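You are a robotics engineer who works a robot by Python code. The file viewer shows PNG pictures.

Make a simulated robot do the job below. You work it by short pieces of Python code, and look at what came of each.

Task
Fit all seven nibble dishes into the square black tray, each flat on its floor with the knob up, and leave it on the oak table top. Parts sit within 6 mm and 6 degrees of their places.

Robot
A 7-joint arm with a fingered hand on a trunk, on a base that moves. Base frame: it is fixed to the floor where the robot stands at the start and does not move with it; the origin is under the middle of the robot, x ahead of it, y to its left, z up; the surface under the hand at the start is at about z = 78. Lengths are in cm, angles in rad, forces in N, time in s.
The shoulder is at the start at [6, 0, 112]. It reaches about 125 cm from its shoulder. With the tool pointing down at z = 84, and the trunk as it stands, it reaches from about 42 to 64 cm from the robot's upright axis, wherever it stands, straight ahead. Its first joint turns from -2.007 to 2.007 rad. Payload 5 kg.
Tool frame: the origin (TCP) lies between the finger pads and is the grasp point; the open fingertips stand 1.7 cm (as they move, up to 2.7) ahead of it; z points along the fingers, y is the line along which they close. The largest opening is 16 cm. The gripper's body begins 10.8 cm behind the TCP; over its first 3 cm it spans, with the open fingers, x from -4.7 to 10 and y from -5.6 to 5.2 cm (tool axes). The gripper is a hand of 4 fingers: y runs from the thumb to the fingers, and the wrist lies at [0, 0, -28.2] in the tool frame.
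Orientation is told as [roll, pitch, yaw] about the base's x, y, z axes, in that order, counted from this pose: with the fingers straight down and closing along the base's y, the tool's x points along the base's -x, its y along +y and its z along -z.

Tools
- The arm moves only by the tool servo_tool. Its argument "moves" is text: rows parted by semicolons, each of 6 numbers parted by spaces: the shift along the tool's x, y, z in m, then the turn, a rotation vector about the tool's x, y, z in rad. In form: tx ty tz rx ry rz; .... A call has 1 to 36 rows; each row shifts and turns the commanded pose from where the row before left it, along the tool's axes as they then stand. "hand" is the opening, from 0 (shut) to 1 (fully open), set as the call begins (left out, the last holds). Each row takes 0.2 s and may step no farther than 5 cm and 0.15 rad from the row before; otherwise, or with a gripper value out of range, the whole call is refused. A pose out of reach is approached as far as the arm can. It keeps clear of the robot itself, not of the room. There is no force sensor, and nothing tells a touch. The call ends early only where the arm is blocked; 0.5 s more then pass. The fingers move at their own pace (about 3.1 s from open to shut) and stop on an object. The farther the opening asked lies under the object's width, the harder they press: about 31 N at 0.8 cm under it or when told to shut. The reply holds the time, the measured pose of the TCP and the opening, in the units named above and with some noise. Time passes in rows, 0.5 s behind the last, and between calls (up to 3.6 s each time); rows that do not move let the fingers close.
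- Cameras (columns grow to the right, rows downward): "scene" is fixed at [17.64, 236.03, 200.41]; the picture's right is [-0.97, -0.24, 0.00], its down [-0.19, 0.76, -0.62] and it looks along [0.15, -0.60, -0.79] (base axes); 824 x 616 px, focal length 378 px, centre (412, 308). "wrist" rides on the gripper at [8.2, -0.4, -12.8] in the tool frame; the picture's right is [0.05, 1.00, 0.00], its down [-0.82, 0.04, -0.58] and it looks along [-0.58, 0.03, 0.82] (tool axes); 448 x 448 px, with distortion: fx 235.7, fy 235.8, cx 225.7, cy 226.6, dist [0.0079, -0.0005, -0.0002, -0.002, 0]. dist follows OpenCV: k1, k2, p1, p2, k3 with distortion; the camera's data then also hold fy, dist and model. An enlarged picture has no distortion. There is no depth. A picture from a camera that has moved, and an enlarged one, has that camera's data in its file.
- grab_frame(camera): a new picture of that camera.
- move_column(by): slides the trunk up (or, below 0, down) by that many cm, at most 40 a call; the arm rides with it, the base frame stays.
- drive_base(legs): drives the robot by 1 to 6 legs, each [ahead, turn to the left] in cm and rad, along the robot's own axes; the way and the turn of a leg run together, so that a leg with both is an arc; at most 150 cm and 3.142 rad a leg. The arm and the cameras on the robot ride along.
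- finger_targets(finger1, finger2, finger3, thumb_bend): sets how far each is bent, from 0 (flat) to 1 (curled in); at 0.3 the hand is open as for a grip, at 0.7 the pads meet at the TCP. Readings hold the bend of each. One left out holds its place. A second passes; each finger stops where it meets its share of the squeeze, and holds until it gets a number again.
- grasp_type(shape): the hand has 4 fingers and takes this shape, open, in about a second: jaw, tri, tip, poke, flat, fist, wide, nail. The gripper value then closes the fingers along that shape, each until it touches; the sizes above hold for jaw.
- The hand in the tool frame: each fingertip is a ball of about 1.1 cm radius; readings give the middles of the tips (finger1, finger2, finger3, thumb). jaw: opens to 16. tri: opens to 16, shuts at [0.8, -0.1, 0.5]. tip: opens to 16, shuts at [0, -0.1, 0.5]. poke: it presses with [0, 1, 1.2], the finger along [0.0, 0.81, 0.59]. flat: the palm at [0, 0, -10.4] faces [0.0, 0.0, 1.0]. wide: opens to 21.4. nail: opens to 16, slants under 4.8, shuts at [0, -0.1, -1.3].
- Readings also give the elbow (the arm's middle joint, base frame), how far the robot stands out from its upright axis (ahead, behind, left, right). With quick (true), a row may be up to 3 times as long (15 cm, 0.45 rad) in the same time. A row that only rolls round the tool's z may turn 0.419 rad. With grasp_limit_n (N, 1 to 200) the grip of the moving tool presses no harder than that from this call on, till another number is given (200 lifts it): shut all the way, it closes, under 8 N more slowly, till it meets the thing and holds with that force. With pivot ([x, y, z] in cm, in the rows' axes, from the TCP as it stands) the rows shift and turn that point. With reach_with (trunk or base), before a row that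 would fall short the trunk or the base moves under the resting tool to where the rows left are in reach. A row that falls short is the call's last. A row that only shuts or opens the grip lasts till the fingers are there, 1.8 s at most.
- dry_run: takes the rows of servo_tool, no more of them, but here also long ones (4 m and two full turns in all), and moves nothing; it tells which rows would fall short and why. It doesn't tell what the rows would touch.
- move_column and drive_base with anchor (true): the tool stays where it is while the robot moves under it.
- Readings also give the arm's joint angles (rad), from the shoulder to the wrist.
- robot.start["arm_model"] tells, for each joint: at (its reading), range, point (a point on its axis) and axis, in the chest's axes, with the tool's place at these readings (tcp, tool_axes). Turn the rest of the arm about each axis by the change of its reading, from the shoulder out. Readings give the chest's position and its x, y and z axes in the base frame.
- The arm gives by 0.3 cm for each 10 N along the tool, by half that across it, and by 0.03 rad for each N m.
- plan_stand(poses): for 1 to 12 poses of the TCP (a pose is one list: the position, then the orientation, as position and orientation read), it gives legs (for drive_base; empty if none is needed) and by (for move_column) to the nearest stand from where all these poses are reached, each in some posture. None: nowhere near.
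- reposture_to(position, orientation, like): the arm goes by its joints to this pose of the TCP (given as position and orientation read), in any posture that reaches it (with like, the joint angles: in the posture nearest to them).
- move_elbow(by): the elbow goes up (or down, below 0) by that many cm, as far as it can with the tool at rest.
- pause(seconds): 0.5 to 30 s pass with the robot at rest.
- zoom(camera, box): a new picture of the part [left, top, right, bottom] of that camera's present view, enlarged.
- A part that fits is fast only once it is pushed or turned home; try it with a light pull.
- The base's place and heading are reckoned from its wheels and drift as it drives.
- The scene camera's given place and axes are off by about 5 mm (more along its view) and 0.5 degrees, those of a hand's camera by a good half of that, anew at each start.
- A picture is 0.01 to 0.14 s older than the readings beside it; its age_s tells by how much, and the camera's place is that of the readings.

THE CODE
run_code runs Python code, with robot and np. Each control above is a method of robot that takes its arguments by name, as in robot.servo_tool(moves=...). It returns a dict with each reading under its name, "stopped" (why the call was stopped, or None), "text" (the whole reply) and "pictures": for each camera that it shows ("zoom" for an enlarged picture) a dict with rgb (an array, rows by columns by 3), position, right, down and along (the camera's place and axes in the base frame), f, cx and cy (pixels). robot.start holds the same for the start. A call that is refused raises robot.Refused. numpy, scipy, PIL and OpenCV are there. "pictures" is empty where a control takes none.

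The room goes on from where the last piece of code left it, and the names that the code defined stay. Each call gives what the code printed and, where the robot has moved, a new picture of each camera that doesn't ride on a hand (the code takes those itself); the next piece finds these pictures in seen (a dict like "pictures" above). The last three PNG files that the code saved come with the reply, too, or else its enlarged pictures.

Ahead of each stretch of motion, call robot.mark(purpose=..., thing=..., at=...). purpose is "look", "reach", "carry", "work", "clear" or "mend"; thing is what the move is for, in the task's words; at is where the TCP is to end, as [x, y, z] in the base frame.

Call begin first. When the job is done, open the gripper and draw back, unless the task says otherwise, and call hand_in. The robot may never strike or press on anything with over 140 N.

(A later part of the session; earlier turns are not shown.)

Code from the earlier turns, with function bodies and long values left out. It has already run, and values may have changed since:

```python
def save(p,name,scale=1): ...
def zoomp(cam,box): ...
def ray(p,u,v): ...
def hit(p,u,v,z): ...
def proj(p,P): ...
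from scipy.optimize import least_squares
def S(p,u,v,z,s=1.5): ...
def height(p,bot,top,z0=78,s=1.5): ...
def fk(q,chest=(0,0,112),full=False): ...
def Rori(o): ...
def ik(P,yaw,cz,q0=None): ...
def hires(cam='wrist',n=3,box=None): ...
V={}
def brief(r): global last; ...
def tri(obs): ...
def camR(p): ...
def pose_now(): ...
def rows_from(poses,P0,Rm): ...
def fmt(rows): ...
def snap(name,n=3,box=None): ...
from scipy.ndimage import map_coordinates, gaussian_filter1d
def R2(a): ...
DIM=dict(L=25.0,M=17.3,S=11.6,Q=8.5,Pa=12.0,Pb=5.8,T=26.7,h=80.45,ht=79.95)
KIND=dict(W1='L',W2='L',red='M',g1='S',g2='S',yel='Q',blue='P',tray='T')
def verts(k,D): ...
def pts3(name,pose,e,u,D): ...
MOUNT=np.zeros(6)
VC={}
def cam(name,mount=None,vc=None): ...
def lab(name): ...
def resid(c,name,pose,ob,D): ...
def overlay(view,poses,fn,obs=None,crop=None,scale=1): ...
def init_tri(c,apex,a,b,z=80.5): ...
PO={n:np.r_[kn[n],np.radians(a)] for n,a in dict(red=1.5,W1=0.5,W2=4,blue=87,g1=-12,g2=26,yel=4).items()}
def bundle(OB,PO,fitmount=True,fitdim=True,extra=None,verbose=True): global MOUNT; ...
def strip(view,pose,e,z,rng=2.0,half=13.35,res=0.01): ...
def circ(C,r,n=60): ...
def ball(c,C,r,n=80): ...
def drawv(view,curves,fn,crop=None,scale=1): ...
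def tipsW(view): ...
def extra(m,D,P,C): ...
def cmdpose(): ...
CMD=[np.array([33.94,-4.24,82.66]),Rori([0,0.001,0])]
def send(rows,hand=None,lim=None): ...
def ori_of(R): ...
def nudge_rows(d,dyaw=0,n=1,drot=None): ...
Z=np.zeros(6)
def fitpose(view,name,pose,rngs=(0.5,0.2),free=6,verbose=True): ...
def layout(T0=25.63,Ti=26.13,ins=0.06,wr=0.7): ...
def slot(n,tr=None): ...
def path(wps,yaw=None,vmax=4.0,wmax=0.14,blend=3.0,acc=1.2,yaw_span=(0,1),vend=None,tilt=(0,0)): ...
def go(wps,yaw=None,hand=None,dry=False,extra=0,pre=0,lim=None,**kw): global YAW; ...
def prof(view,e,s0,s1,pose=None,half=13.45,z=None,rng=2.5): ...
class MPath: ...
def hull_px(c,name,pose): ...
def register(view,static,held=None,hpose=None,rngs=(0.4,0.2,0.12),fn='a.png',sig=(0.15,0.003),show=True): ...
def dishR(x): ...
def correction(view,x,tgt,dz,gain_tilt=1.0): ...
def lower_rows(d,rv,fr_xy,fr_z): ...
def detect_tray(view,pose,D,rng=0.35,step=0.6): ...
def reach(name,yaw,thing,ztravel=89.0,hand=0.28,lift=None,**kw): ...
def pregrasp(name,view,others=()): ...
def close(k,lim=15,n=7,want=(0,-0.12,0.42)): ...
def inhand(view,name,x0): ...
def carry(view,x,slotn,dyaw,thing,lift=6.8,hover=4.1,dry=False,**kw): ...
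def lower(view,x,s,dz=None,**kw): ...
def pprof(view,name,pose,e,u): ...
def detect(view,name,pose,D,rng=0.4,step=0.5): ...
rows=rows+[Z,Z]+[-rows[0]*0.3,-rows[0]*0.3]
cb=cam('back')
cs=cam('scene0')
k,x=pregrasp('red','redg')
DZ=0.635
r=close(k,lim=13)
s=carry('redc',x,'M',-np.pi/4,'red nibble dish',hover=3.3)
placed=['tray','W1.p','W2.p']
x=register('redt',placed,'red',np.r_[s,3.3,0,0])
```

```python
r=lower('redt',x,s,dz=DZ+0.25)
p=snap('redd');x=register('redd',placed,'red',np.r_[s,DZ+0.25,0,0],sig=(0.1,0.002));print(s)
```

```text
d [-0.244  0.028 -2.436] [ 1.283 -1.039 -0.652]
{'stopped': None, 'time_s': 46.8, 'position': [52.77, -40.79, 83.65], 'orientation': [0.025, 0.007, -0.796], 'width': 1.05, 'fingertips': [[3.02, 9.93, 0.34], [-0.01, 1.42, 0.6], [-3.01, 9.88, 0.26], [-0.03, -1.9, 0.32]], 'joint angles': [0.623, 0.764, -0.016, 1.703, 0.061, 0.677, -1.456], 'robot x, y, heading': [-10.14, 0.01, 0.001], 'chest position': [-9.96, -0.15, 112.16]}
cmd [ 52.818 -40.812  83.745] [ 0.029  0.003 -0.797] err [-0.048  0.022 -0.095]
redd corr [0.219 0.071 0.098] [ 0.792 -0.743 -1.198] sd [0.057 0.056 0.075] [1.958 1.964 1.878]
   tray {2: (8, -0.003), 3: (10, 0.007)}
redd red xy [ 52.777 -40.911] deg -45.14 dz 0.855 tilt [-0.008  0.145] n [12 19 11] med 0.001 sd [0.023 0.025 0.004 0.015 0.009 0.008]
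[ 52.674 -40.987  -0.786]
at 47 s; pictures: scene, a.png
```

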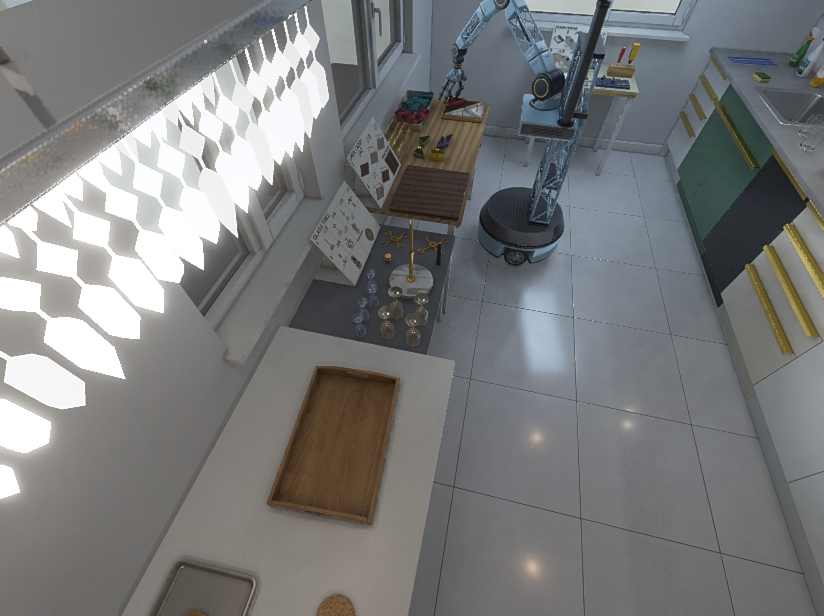

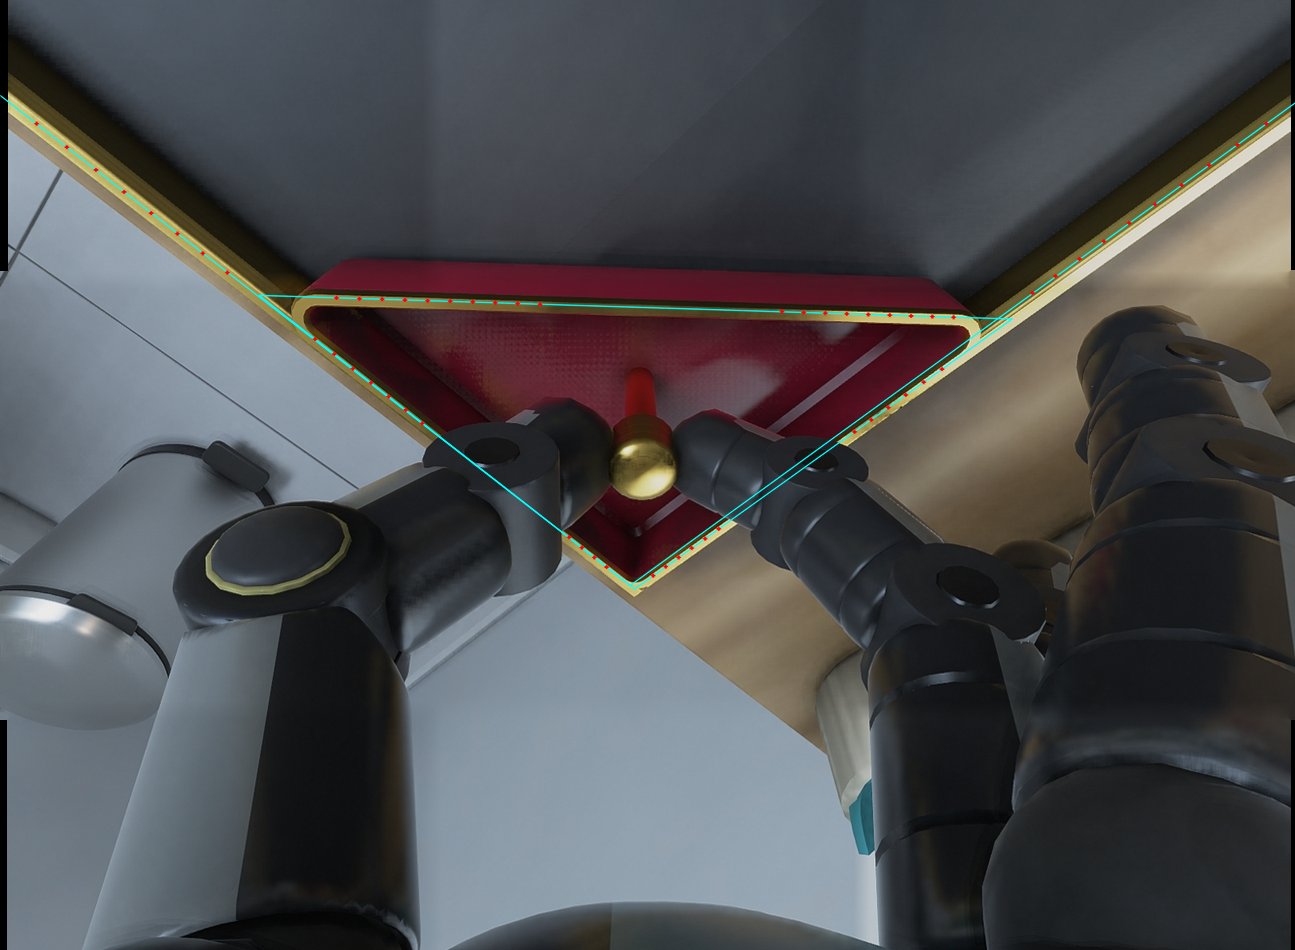

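```python
def detect_tray(view,pose,D,rng=0.35,step=0.6):
    c=cam(view);Lb=lab(view);v=verts('T',D);out=[];ln=D['T']
    for e in range(4):
        for s in np.arange(1.2,ln-1.0,step):
            u=np.array([s-0.35,s,s+0.35])/ln;P=pts3('tray',pose,np.full(3,e),u,D)
            if (P[1]-c['position'])@c['along']<3: continue
            q=proj(c,P);t=q[2]-q[0];tl=np.linalg.norm(t);t/=tl;nn=np.array([t[1],-t[0]])
            if min(q[1])<15 or q[1][0]>Lb.shape[1]-15 or q[1][1]>Lb.shape[0]-15: continue
            T=(P[2]-P[0]);T/=np.linalg.norm(T);N=np.array([T[1],-T[0],0]);zz=np.array([0,0,1.])
            if (proj(c,P[1]+0.1*N)[0]-q[1])@nn<0: nn=-nn
            dv=c['position']-P[1];sl=dv@N/dv[2]
            E=[(0.21,0,1.5),(-0.21,0,0.8 if sl>-1 else 0.4)]
            if sl<0.35:E.append((-0.37,-0.26,1.0))
            if -1<sl<-0.2:E.append((-0.37,-1.53,0.4))
            if sl>0.1:E+=[(0.21,-1.56,0.6),(0.21,-2.05,0.4)]
            de=[(proj(c,P[1]+a*N+b*zz)[0]-q[1])@nn for a,b,w in E]
            pw=abs(de[0]-de[1])/0.42;ph=abs((proj(c,P[1]+0.1*zz)[0]-q[1])@nn)*10;sc_=np.hypot(pw,ph);Rr=rng*sc_
            d=np.arange(min(de)-Rr-3,max(de)+Rr+12,0.25);al=np.linspace(-tl/2,tl/2,13)
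            X=q[1][None,None]+d[:,None,None]*nn+al[None,:,None]*t
            pr=np.stack([map_coordinates(Lb[...,j],[X[...,1],X[...,0]],order=1,mode='nearest').mean(1) for j in range(3)],1)
            G=np.linalg.norm(gaussian_filter1d(pr*[0.7,1,1],2,axis=0,order=1),axis=1)*4
            sh=np.arange(-Rr,Rr,0.1)
            sc=sum(w*np.sqrt(np.interp(sh+x,d,G)) for x,(a,b,w) in zip(de,E))
            if sl<0: sc=sc-(1.2 if e!=2 else 0.3)*np.sqrt(np.max([np.interp(sh+de[0]+k,d,G) for k in np.arange(3,9,0.5)],0))
            m=np.stack([np.mean([np.interp(sh+f*pw,d,pr[:,j]) for f in (-0.14,0,0.14)],0) for j in range(3)],1)
            gold=np.clip((m[:,2]-8+np.clip(m[:,0]-72,0,25))/14,0,1)*np.clip((22-np.abs(m[:,1]))/10,0,1)*np.clip((m[:,0]-30)/20,0,1)
            sc=sc*gold;j=sc.argmax()
            if sc[j]>3 and 0<j<len(sh)-1: out.append([e,u[1],*(q[1]+sh[j]*nn),*nn,sc_,sc[j],1])
    return np.array(out).reshape(-1,9)
x=register('redt',placed,'red',np.r_[s,3.3,0,0],show=False)
x=register('redd',placed,'red',np.r_[s,DZ+0.25,0,0],sig=(0.1,0.002));print(s)
prof('redd',2,-6,-3);prof('redd',3,3,6);
```

```text
redt corr [-0.073 -0.039 -0.018] [-0.44   0.513  1.039] sd [0.077 0.077 0.119] [2.897 2.892 2.555]
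   tray {2: (13, -0.001), 3: (12, -0.001)}
redt red xy [ 52.877 -41.07 ] deg -44.36 dz 3.329 tilt [-1.032 -1.289] n [12 20 11] med 0.001 sd [0.024 0.024 0.004 0.015 0.008 0.008]
redd corr [ 0.012  0.028 -0.009] [ 0.086 -0.09  -0.113] sd [0.057 0.055 0.075] [1.955 1.964 1.876]
   tray {2: (8, -0.001), 3: (10, 0.001)}
redd red xy [ 52.566 -40.959] deg -45.06 dz 0.747 tilt [0.012 0.149] n [12 19 11] med 0.002 sd [0.023 0.025 0.004 0.015 0.009 0.008]
[ 52.674 -40.987  -0.786]
redd 2 (-6, -3) slope(out+) -0.620 [(-1.39, 0.7), (-0.54, 3.3), (-0.19, 5.5), (-0.09, 0.9), (0.2, 4.7), (0.52, 2.8)]
redd 3 (3, 6) slope(out+) -0.661 [(-1.27, 1.7), (-0.55, 4.4), (-0.21, 6.1), (-0.1, 6.7), (0.22, 7.4)]
at 47 s; pictures: a.png
```

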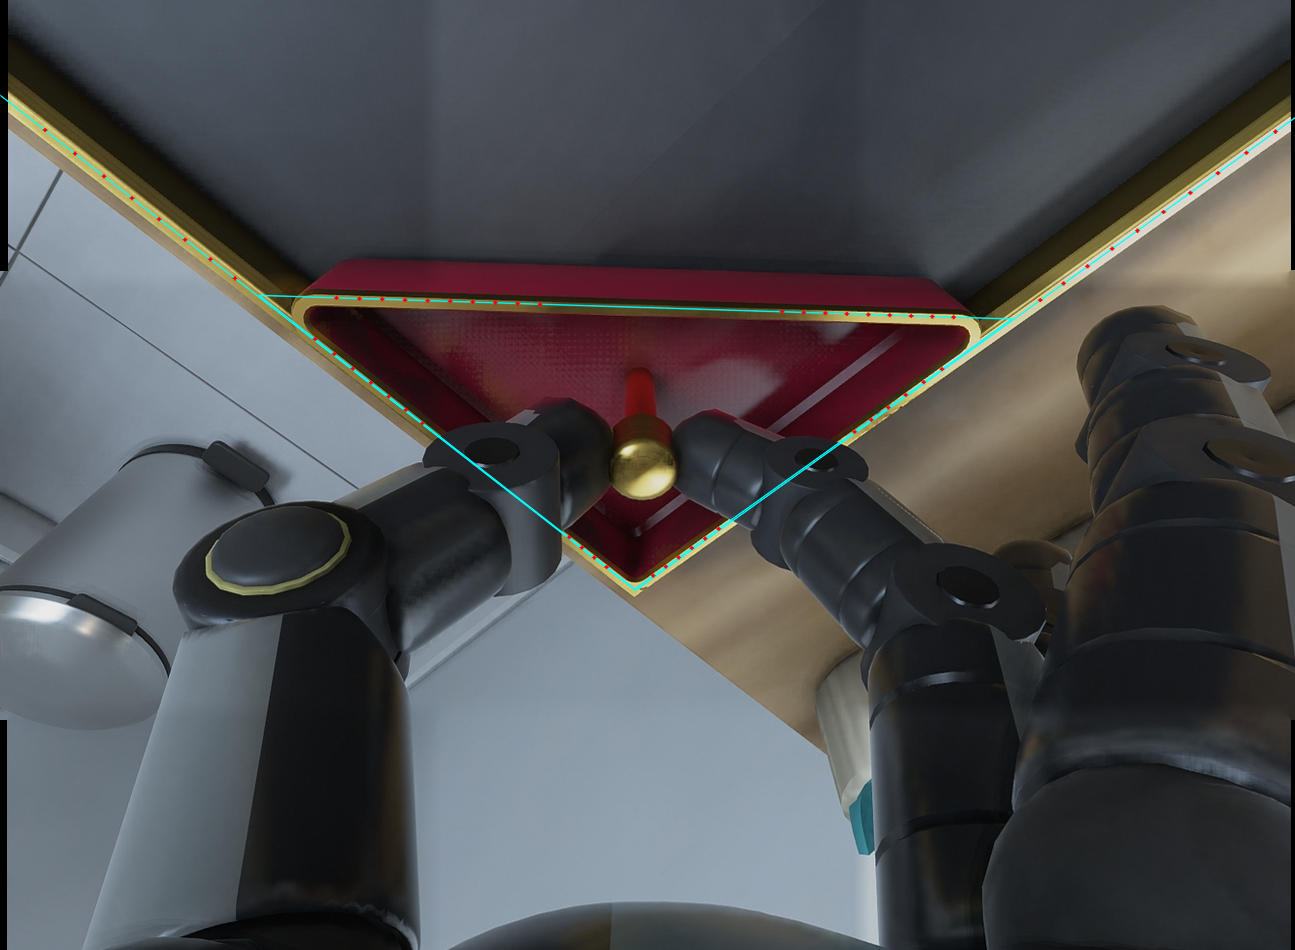

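```python
def settle(view,x,tgt,dz):
    d,rv=correction(view,x,tgt,dz,gain_tilt=0);print('d',d,np.degrees(rv))
    return send(lower_rows(d,rv,[.8,1,1,1],[0,0.1,.6,1]))
s2_=s+[0.07,-0.07,0]
r=settle('redd',x,s2_,DZ-0.05)
p=snap('rede');x=register('rede',placed,'red',np.r_[s,DZ,0,0],sig=(0.1,0.002));print(s)
```

```text
d [ 0.178 -0.098 -0.162] [-0.    -0.     0.043]
{'stopped': None, 'time_s': 47.9, 'position': [52.85, -40.97, 83.59], 'orientation': [0.025, 0.007, -0.796], 'width': 1.05, 'fingertips': [[3.02, 9.93, 0.34], [-0.01, 1.42, 0.6], [-3.01, 9.88, 0.26], [-0.03, -1.9, 0.32]], 'joint angles': [0.613, 0.768, -0.03, 1.696, 0.077, 0.681, -1.47], 'robot x, y, heading': [-10.14, 0.01, 0.001], 'chest position': [-9.96, -0.15, 112.11]}
cmd [ 52.997 -40.909  83.583] [ 0.029  0.003 -0.796] err [-0.147 -0.061  0.007]
rede corr [0.014 0.003 0.007] [ 0.025 -0.033 -0.02 ] sd [0.058 0.055 0.075] [1.959 1.965 1.882]
   tray {2: (8, -0.0), 3: (9, 0.0)}
rede red xy [ 52.616 -41.042] deg -45.24 dz 0.720 tilt [-0.463 -0.112] n [12 20 11] med 0.001 sd [0.022 0.025 0.004 0.015 0.009 0.008]
[ 52.674 -40.987  -0.786]
at 48 s; pictures: scene, a.png
```

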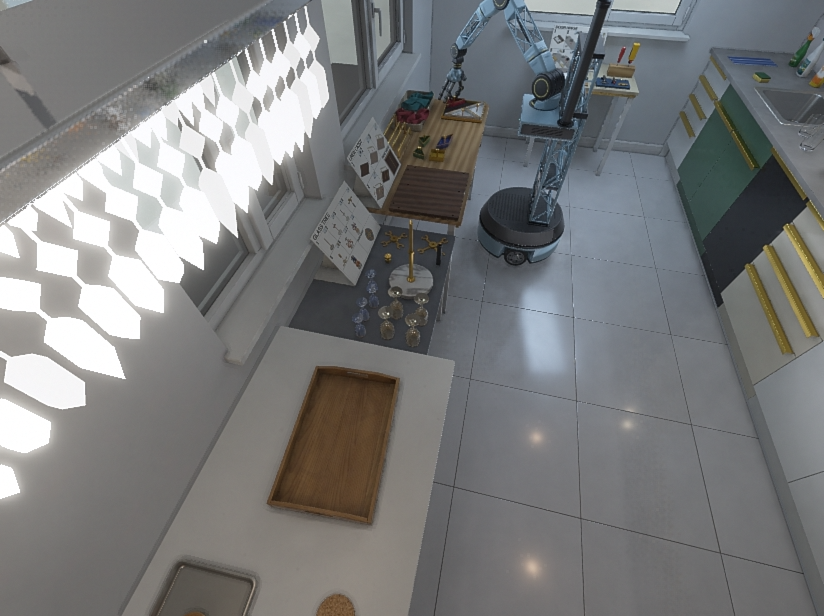

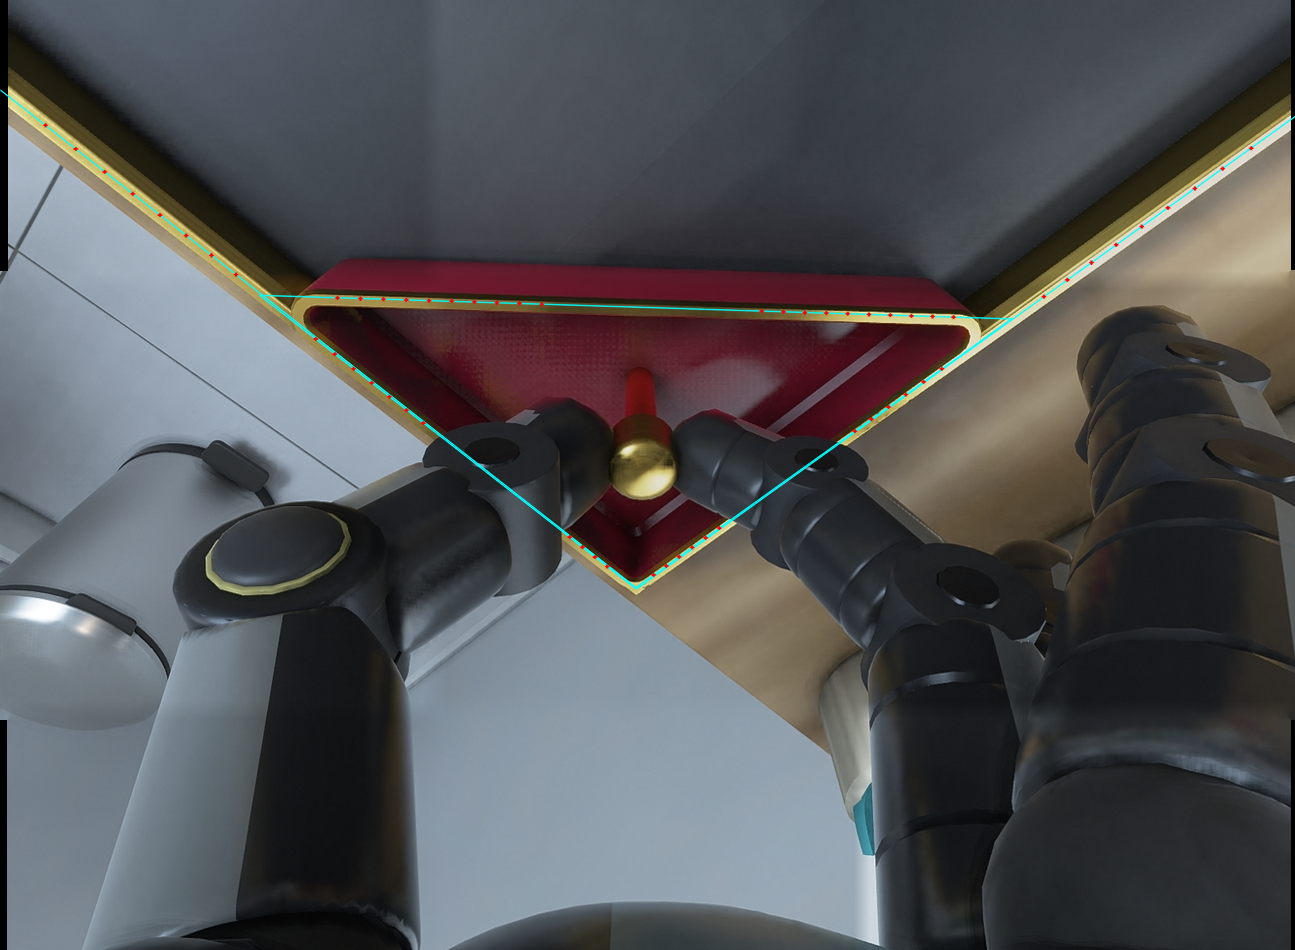

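```python
def release(name,view,thing,x,hand=0.28):
    P=CMD[0]
    robot.mark(purpose='clear',thing=thing,at=[round(float(P[0]),1),round(float(P[1]),1),88])
    r=send([Z]*4,hand=hand)
    p=snap(view);x=register(view,placed,name,np.r_[x[:3],DZ,0,0],show=False,sig=(0.1,0.002))
    PO[name+'.p']=np.r_[x[:3],DZ,0,0];placed.append(name+'.p');return x
x=release('red','redr','red nibble dish',x)
assert abs(x[3]-DZ)<0.25
r=reach('blue',PO['blue'][2]-np.pi/2,'blue nibble dish')
k,x=pregrasp('blue','blueg')
```

```text
{'stopped': None, 'time_s': 50.2, 'position': [52.86, -40.99, 83.57], 'orientation': [0.025, 0.007, -0.796], 'width': 4.49, 'fingertips': [[2.99, 12.3, -1.39], [-0.01, 3.27, 0.65], [-3.06, 12.36, -1.34], [0.01, -3.59, 0.42]], 'joint angles': [0.613, 0.768, -0.031, 1.696, 0.077, 0.681, -1.47], 'robot x, y, heading': [-10.14, 0.01, 0.001], 'chest position': [-9.97, -0.14, 112.11]}
cmd [ 52.997 -40.909  83.583] [ 0.029  0.003 -0.796] err [-0.137 -0.081 -0.013]
redr corr [0.01  0.    0.007] [ 0.011 -0.014  0.004] sd [0.058 0.055 0.075] [1.959 1.965 1.882]
   tray {2: (8, -0.0), 3: (9, -0.0)}
redr red xy [ 52.613 -41.055] deg -45.15 dz 0.704 tilt [-0.142 -0.045] n [14 20 13] med 0.001 sd [0.021 0.024 0.004 0.016 0.008 0.008]
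{'stopped': None, 'time_s': 54.5, 'position': [49.64, 12.61, 82.84], 'orientation': [0.003, 0.003, -0.101], 'width': 4.49, 'fingertips': [[2.99, 12.3, -1.39], [-0.01, 3.27, 0.65], [-3.06, 12.36, -1.34], [0.01, -3.59, 0.42]], 'joint angles': [-0.141, 0.6, 0.108, 2.107, -0.136, 0.443, -1.117], 'robot x, y, heading': [-10.14, 0.01, 0.001], 'chest position': [-9.79, -0.01, 111.91]}
cmd [49.595 12.615 82.8  ] [ 0.     0.    -0.097] err [ 0.045 -0.005  0.04 ]
blueg blue xy [49.592 12.534] deg 84.65 dz 0.068 tilt [0. 0.] n [21  7 15  5] med 0.004 sd [0.007 0.008 0.001 0.012]
knob head in tool frame [ 0.039 -0.082  0.352]
at 55 s; pictures: scene, a.png
```

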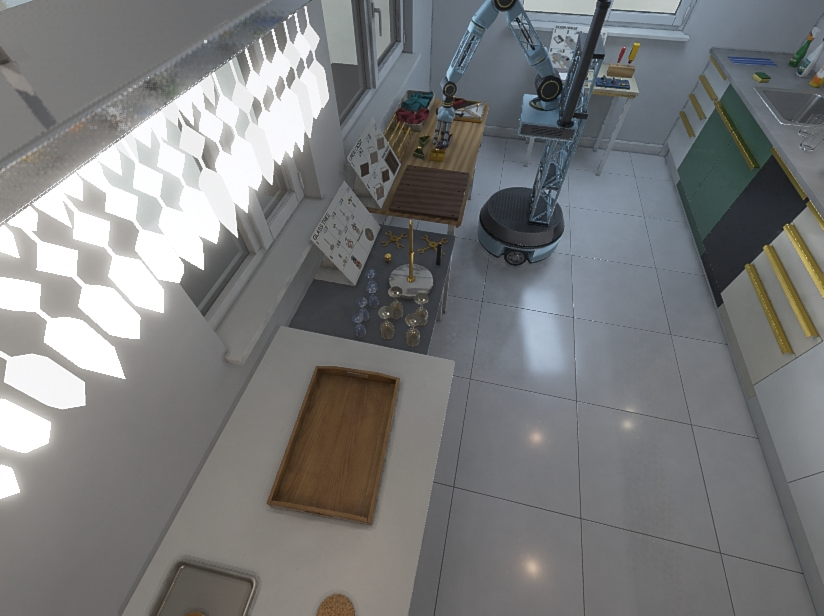

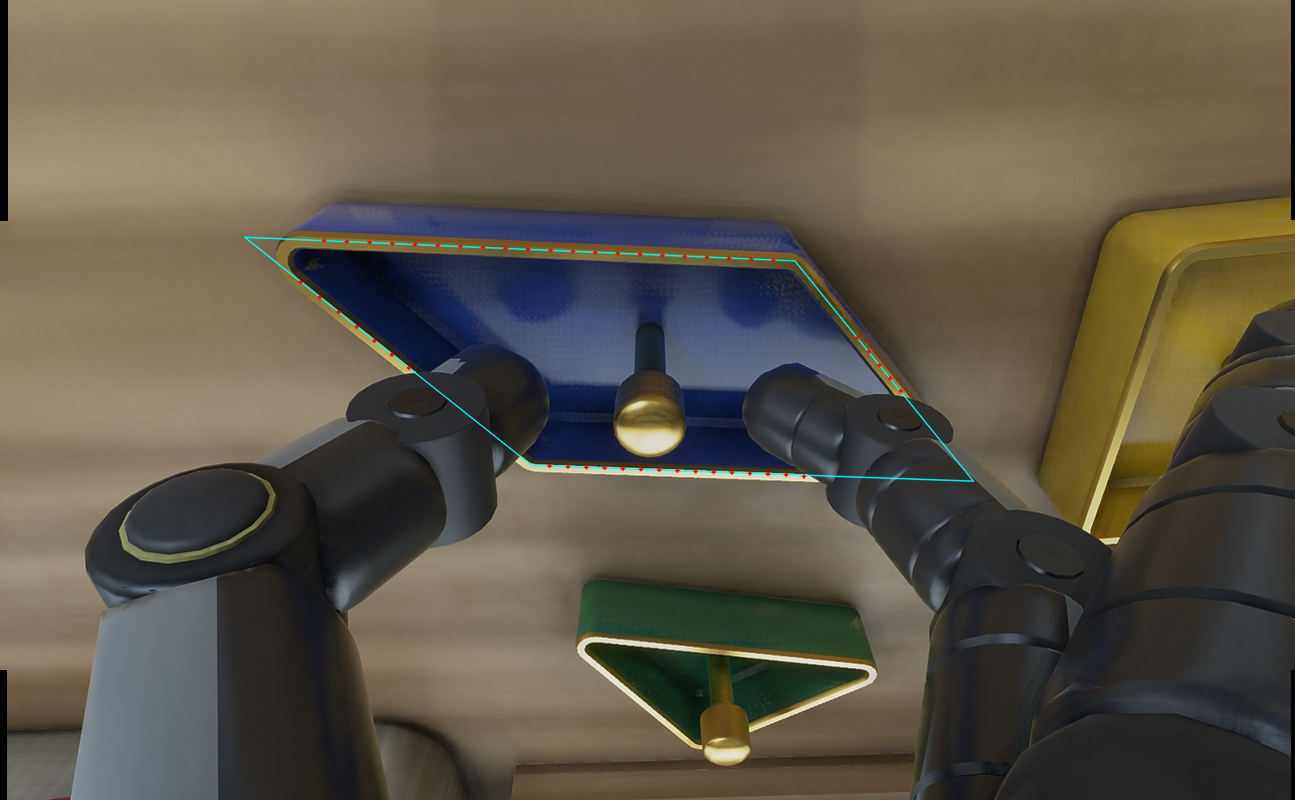

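```python
T0,dI=25.70,0.215
DIM.update(L=T0-4.828*dI,M=T0/2**.5-4.828*dI,S=T0/2-4.828*dI,Q=T0*2**.5/4-2*dI,Pb=T0/4-2*dI,Pa=T0/2-2.828*dI);print(DIM)
LAY=layout(T0=T0,Ti=26.16,ins=0.065)
xr=register('redr',placed[:3],'red',PO['red.p'],show=False,sig=(0.1,0.002));PO['red.p']=np.r_[xr[:3],DZ,0,0]
r=close(k,lim=13,n=6)
x,ob=inhand('bluec','blue',x)
assert 0.9<r['width']<1.7
KIND_SYM=2
s=carry('bluec',x,'P',0.1,'blue nibble dish',hover=4.0)
p=snap('bluet')
x=register('bluet',placed,'blue',np.r_[s,4.0,0,0],sig=(0.12,0.002));print(s)
```

```text
{'L': 24.66198, 'M': 17.13462427649427, 'S': 11.81198, 'Q': 8.656322138247136, 'Pa': 12.24198, 'Pb': 5.995, 'T': np.float64(26.894638741917408), 'h': np.float64(80.51661437089422), 'ht': np.float64(80.0388051041434)}
gaps {'A-B': np.float64(0.23), 'A-Q': np.float64(0.27), 'A-s2': np.float64(0.25), 'B-s1': np.float64(0.24), 'B-P': np.float64(0.28), 's1-Q': np.float64(0.24), 'Q-s2': np.float64(0.24), 'Q-M': np.float64(0.27), 's1-P': np.float64(0.23), 'P-M': np.float64(0.27), 'A|': np.float64(0.16), 'B|': np.float64(0.16), 'P|': np.float64(0.18), 'M|': np.float64(0.19), 's2|': np.float64(0.18)} [0.16 0.16 0.18 0.19 0.19 0.18]
[[-0.051 -0.131]
 [-0.131 -0.065]
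 [ 0.104  0.104]
 [-0.053  0.02 ]
 [ 0.049 -0.037]
 [ 0.119 -0.129]
 [-0.106  0.12 ]]
redr corr [0.01  0.    0.007] [ 0.011 -0.014  0.004] sd [0.058 0.055 0.075] [1.959 1.965 1.882]
   tray {2: (8, -0.0), 3: (9, -0.0)}
redr red xy [ 52.638 -41.075] deg -45.16 dz 0.645 tilt [-0.166 -0.072] n [14 20 12] med 0.001 sd [0.022 0.024 0.004 0.016 0.008 0.008]
shift [-0.035  0.042  0.068]
{'stopped': None, 'time_s': 57.8, 'position': [49.57, 12.75, 82.85], 'orientation': [0.005, 0.001, -0.101], 'width': 1.25, 'fingertips': [[3.02, 10.17, 0.25], [0.05, 1.29, 0.52], [-2.9, 10.21, 0.24], [0.0, -1.99, 0.42]], 'joint angles': [-0.141, 0.597, 0.108, 2.11, -0.134, 0.442, -1.115], 'robot x, y, heading': [-10.14, 0.01, 0.001], 'chest position': [-9.78, 0.0, 111.91]}
cmd [49.56  12.657 82.868] [ 0.     0.    -0.097] err [ 0.01   0.093 -0.018]
bluec blue xy [49.5   12.347] deg 84.33 dz 0.006 tilt [-0.036 -0.778] n [20  8  8 13] med 0.002 sd [0.017 0.017 0.003 0.033 0.005 0.008]
knob head in tool frame [ 0.03  -0.384  0.426]
turn 5.6556616978126515 to [ 53.794 -28.59   86.868]
{'stopped': None, 'time_s': 62.4, 'position': [53.82, -28.66, 86.91], 'orientation': [0.001, 0.003, -0.001], 'width': 1.25, 'fingertips': [[3.04, 9.76, 0.4], [-0.05, 1.4, 0.6], [-3.03, 9.73, 0.44], [-0.04, -1.99, 0.33]], 'joint angles': [0.564, 0.648, 0.138, 1.855, -0.14, 0.651, -1.913], 'robot x, y, heading': [-10.14, 0.01, 0.001], 'chest position': [-9.78, -0.03, 111.89]}
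cmd [ 53.794 -28.59   86.868] [0.    0.    0.002] err [ 0.026 -0.07   0.042]
bluet corr [-0.099 -0.052 -0.015] [ 1.187  1.454 -2.011] sd [0.03  0.026 0.021] [1.771 1.767 1.535]
   W2.p {0: (12, 0.102), 1: (25, 0.007), 2: (1, -0.023)}
   red.p {0: (16, -0.014), 1: (13, -0.006), 2: (11, -0.002)}
bluet blue xy [ 53.818 -29.017] deg 89.96 dz 3.986 tilt [ 0.012 -3.512] n [19  8  8 12] med 0.003 sd [0.016 0.019 0.003 0.035 0.006 0.008]
[ 53.764 -28.998   1.571]
at 62 s; pictures: scene, a.png
```

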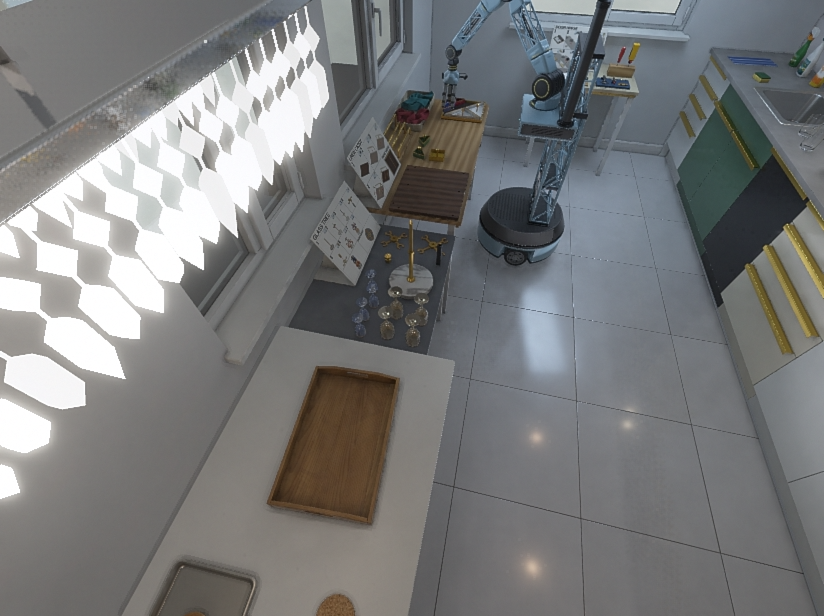

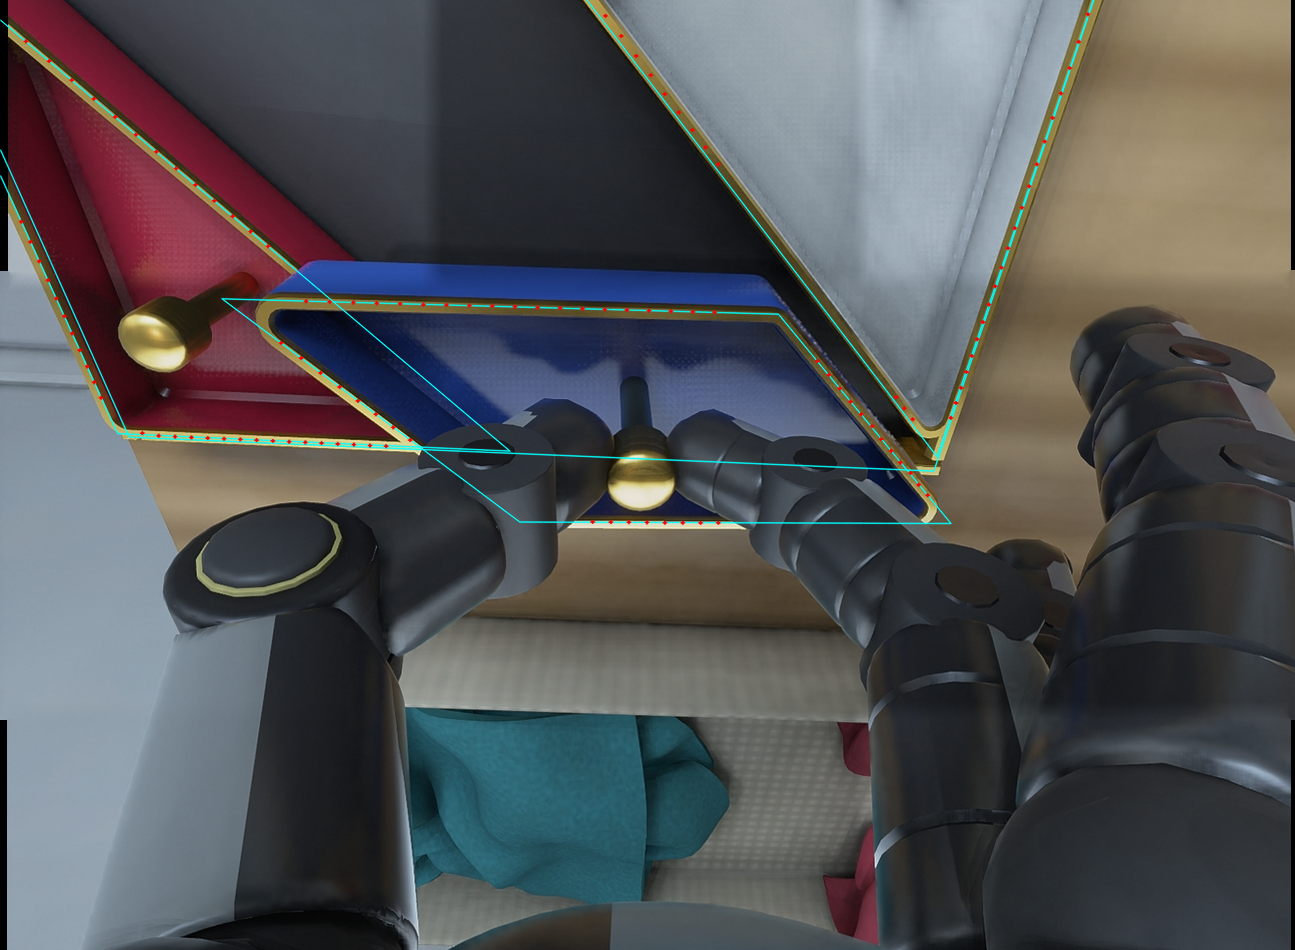

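```python
def rim_curves(poses):
    cs=[]
    for k,ps in poses.items():
        n=k.split('.')[0];m=len(verts(KIND[n],DIM));P=pts3(n,np.array(ps),np.arange(m),np.zeros(m),DIM)
        cs+=[np.linspace(P[i],P[(i+1)%m],10) for i in range(m)]
    return cs
drawv('bluet',rim_curves({k:PO[k] for k in ('tray','W2.p','red.p')}),'a.png',(480,0,1200,660),2)
drawv('bluet',rim_curves({k:PO[k] for k in ('tray','W2.p','red.p')}),'b.png',(0,100,480,660),2)
for e,u in ((0,.45),(0,.6),(0,.85),(1,.1),(1,.3),(1,.45)): pprof('bluet','W2',PO['W2.p'],e,u)
for e,u in ((1,.4),(1,.7),(0,.3),(2,.8)): pprof('bluet','red',PO['red.p'],e,u)
```

```text
bluet 0 0.45 slope -0.04 [(-0.26, 5.3), (-0.18, 4.3), (0.06, 4.9)]
bluet 0 0.6 slope -0.04 [(-0.31, 2.2), (-0.26, 6.9), (0.06, 4.4), (0.69, 4.3)]
bluet 0 0.85 slope -0.04 [(-0.25, 3.8), (0.07, 5.8), (0.7, 4.4), (0.77, 3.7)]
bluet 1 0.1 slope -0.52 [(-0.24, 4.2), (-0.09, 3.3), (0.22, 2.5)]
bluet 1 0.3 slope -0.52 [(-0.23, 6.6), (-0.08, 1.1), (0.16, 3.3), (0.21, 3.0)]
bluet 1 0.45 slope -0.52 [(-0.23, 7.0), (-0.08, 3.0), (0.16, 4.6)]
bluet 1 0.4 slope 0.58 [(0.13, 0.8)]
bluet 1 0.7 slope 0.58 [(-0.16, 7.4), (0.08, 7.3), (0.24, 5.2)]
bluet 0 0.3 slope -0.60 [(-0.33, 2.8), (-0.19, 7.1), (0.17, 6.2)]
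bluet 2 0.8 slope -0.87 [(-0.27, 2.5), (-0.06, 5.8), (0.18, 4.1)]
at 62 s; pictures: a.png, b.png
```

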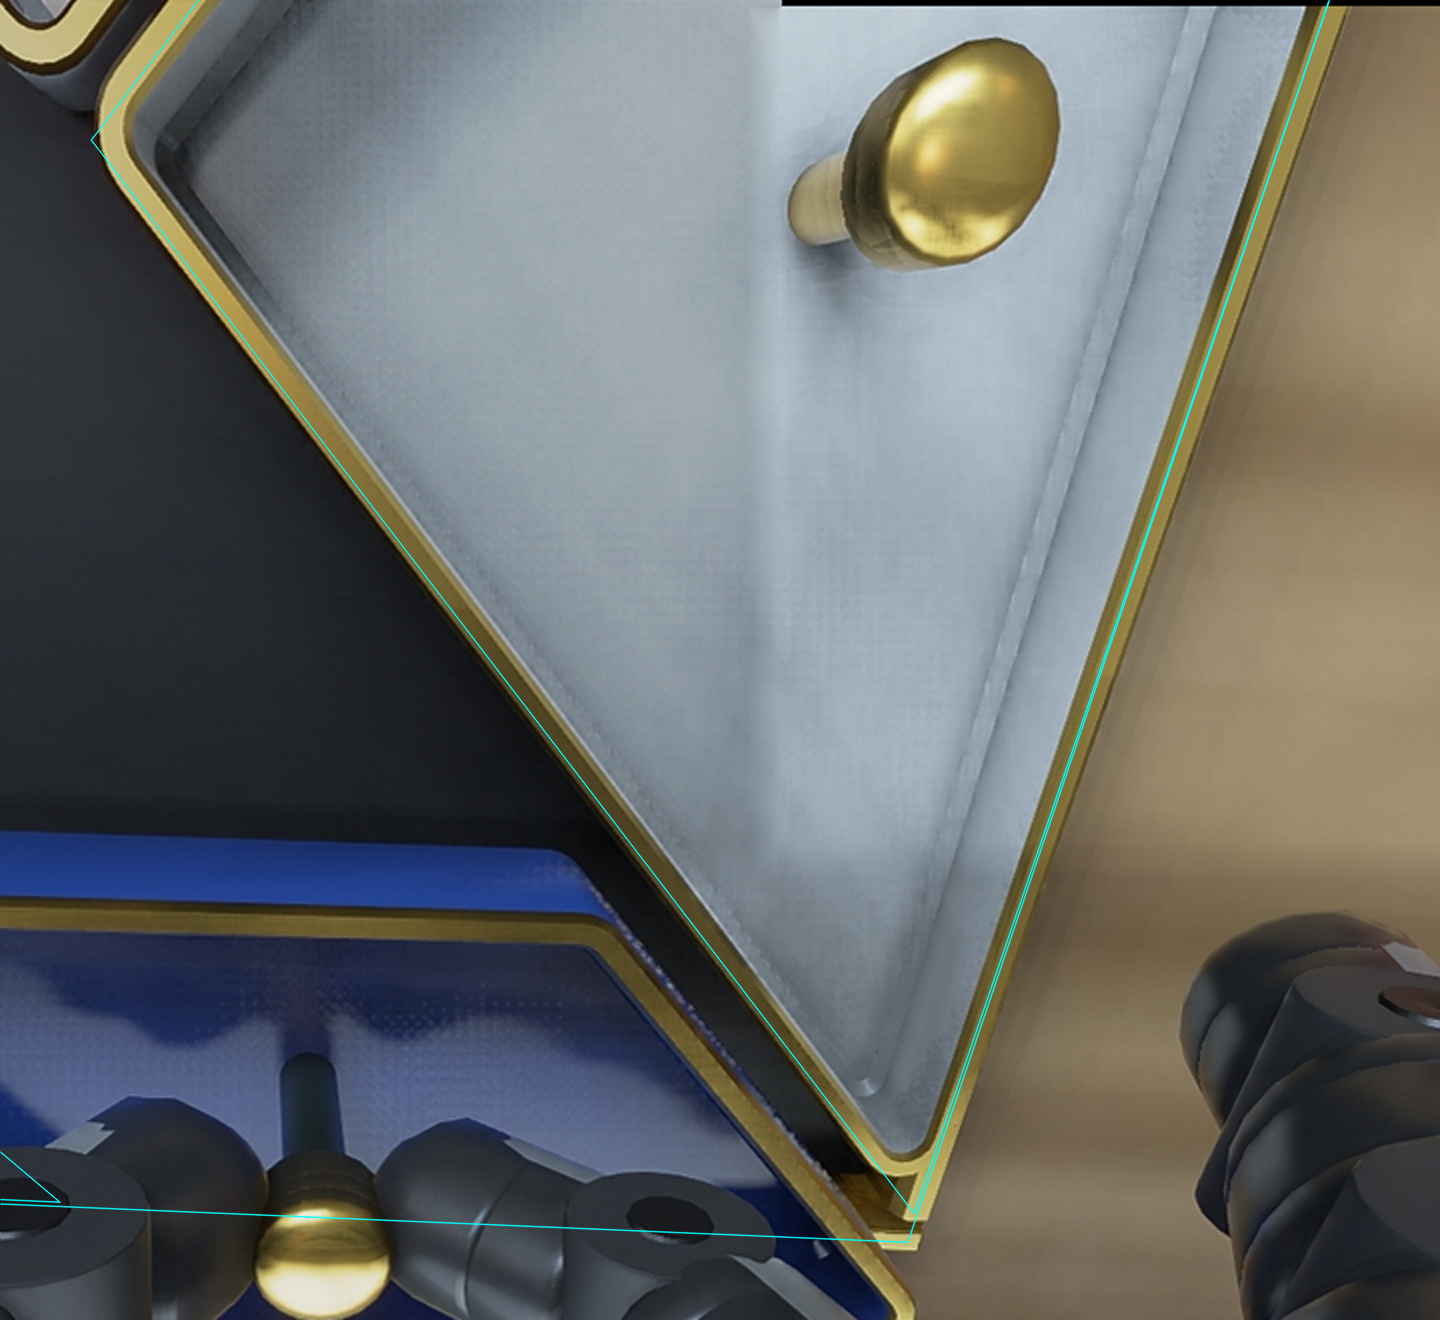

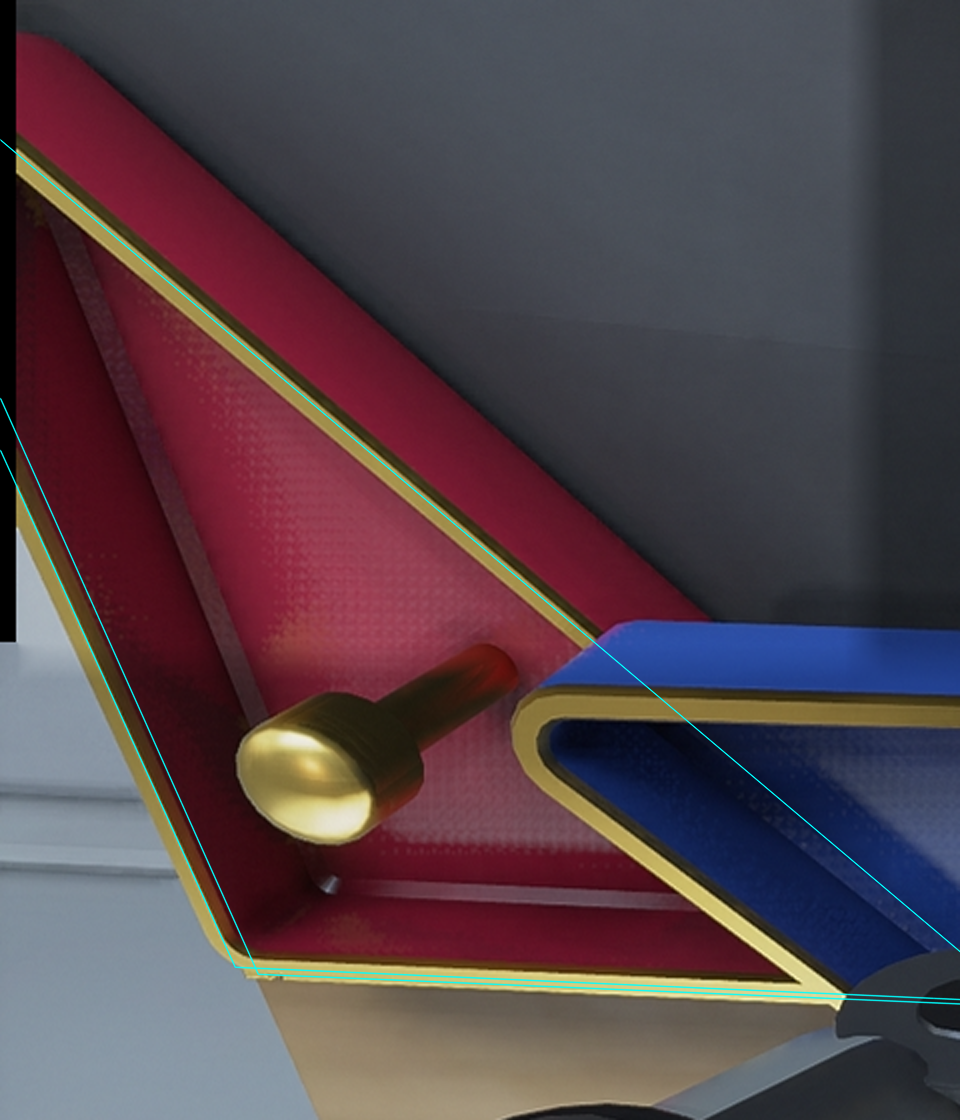

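```python
import time
from scipy.sparse import lil_matrix
def occl_filter(view,k,ob,others,held=None):
    if not len(ob): return ob
    c=cam(view);n=k.split('.')[0]
    if held is not None:
        hp=hull_px(c,*held)
        if hp is not None: ob=ob[~hp.contains_points(ob[:,2:4])]
    if n=='tray':
        for k2 in others:
            if k2!='tray' and len(ob):
                h2=hull_px(c,k2.split('.')[0],PO[k2]);P=pts3('tray',PO['tray'],ob[:,0].astype(int),ob[:,1],DIM)
                if h2 is not None:
                    th=PO['tray'][2]+np.pi/2*(ob[:,0]+1);ins=((c['position'][:2]-P[:,:2])*np.c_[np.cos(th),np.sin(th)]).sum(1)<0
                    ob=ob[~(h2.contains_points(ob[:,2:4])&ins)]
    return ob
def collect(view,keys,held=None,rng=0.2):
    out=[]
    for k in keys:
        n=k.split('.')[0]
        ob=detect_tray(view,PO[k],DIM,rng) if n=='tray' else detect(view,n,PO[k],DIM,rng)
        ob=occl_filter(view,k,ob,keys,held)
        if len(ob)>=4: out.append((view,k,ob))
    return out
G=dict(T0=T0,dI=dI,T=DIM['T'],ht=DIM['ht'],h=DIM['h'],DZ=DZ)
def mkD(g):
    T0,d=g['T0'],g['dI']
    return dict(L=T0-4.828*d,M=T0/2**.5-4.828*d,S=T0/2-4.828*d,Q=T0*2**.5/4-2*d,Pb=T0/4-2*d,Pa=T0/2-2.828*d,T=g['T'],ht=g['ht'],h=g['h'])
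def bundle2(OB,nfev=25):
    global MOUNT,DZ
    gk=list(G);keys=sorted({k for _,k,_ in OB});views=sorted({v for v,_,_ in OB});vkey=lambda v:v if 'tcp' in V[v] else 'scene';vk=sorted({vkey(v) for v in views})
    x0=np.concatenate([MOUNT,[G[k] for k in gk]]+[PO[k][:3] for k in keys]+[VC.get(v,np.zeros(6)) for v in vk]);ng=6+len(gk);nk=ng+3*len(keys)
    def un(x):
        g=dict(zip(gk,x[6:ng]));P={k:np.r_[x[ng+3*i:ng+3*i+3],g['DZ'] if k.endswith('.p') else 0,0,0] for i,k in enumerate(keys)}
        return x[:6],g,P,{v:x[nk+6*j:nk+6*j+6] for j,v in enumerate(vk)}
    def f(x,parts=False):
        m,g,P,C=un(x);D=mkD(g);cs={v:cam(v,m,C[vkey(v)]) for v in views}
        rs=[resid(cs[v],k.split('.')[0],P[k],ob,D) for v,k,ob in OB]
        if parts:return rs
        rr=[]
        for (v,k,ob),r in zip(OB,rs):
            r=r/(0.04 if 'tcp' in V[v] else 0.06);rr.append(np.sign(r)*np.sqrt(np.log1p(r*r))*0.6)
        pr=[m/np.array([.25,.25,.25,.006,.006,.006]),extra(m,None,None,None)]
        for v in vk: pr.append(C[v]/(np.array([.6,.6,.8,.009,.009,.009]) if v=='scene' else np.array([.3,.3,.07,.001,.001,.004]) if v=='start' else np.array([.08,.08,.07,.0012,.0012,.0012])))
        return np.concatenate(rr+pr)
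    r=least_squares(f,x0,x_scale='jac',max_nfev=nfev)
    m,g,P,C=un(r.x);MOUNT=m.copy();G.update(g);DIM.update(mkD(g));DZ=g['DZ'];VC.update({k:v.copy() for k,v in C.items()})
    for k in P: PO[k]=P[k].copy() if k.endswith('.p') else P[k][:3].copy()
    sd=np.sqrt(np.diag(np.linalg.pinv(r.jac.T@r.jac)))
    print('mount',MOUNT[:3],MOUNT[3:]*1000,'sd',sd[:3]);print({k:round(float(v),3) for k,v in G.items()},sd[6:ng])
    for (v,k,ob),q in zip(OB,f(r.x,True)):
        b={int(e):round(float(np.median(q[ob[:,0]==e])),3) for e in np.unique(ob[:,0]) if (ob[:,0]==e).sum()>2 and abs(np.median(q[ob[:,0]==e]))>0.03}
        if b:print('  off',v,k,b)
    for k in keys:
        if k=='tray' or k.endswith('.p'):print(k,PO[k][:2],'%.2f'%np.degrees(PO[k][2]))
V['s_blue']=hires('scene',2,[436,88,500,134])
tab=['W1','W2','red','blue','g1','g2']
SPEC={'scene0':(['tray']+tab,None),'start':(['tray','g1'],None),'back':(['tray','red','blue','g1'],None),'W1h':(['tray','W1','W2','red'],None),'W1g':(['tray','W1','red'],None),
'W1r':(['tray','W1.p'],None),'W2g':(['W2','blue'],None),'W2t':(['tray','W1.p'],'W2'),'W2r':(['tray','W1.p','W2.p'],None),'redg':(['tray','red','blue','W2.p'],None),'redr':(['tray','red.p'],None),'blueg':(['blue','g1'],None),'bluet':(['tray','W2.p','red.p'],'blue')}
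def collect_all(rng=0.2):
    OB=[]
    for v,(ks,hn) in SPEC.items():
        o=collect(v,ks,(hn,V[v]['held']) if hn else None,rng)
        if 'tcp' not in V[v]: o=[(a,k,ob[ob[:,0]%2==1] if k=='tray' else ob) for a,k,ob in o]
        OB+=o
    return OB
t=time.time();OB=collect_all();bundle2(OB);print(time.time()-t)
overlay('s_blue',{k:PO[k] for k in placed},'a.png')
```

```text
mount [0.024 0.028 0.12 ] [ 2.991 -2.222  0.345] sd [0.032 0.038 0.096]
{'T0': 25.794, 'dI': 0.247, 'T': 26.884, 'ht': 79.934, 'h': 80.472, 'DZ': 0.599} [0.079 0.013 0.033 0.102 0.101 0.033]
  off scene0 red {1: -0.037}
  off W1h W2 {1: -0.035}
  off bluet red.p {0: -0.042}
W1.p [ 35.332 -32.192] -0.08
W2.p [ 43.925 -23.526] -90.27
red.p [ 52.756 -41.032] -45.11
tray [ 44.087 -32.278] -0.03
7.905199766159058
at 62 s; pictures: a.png
```

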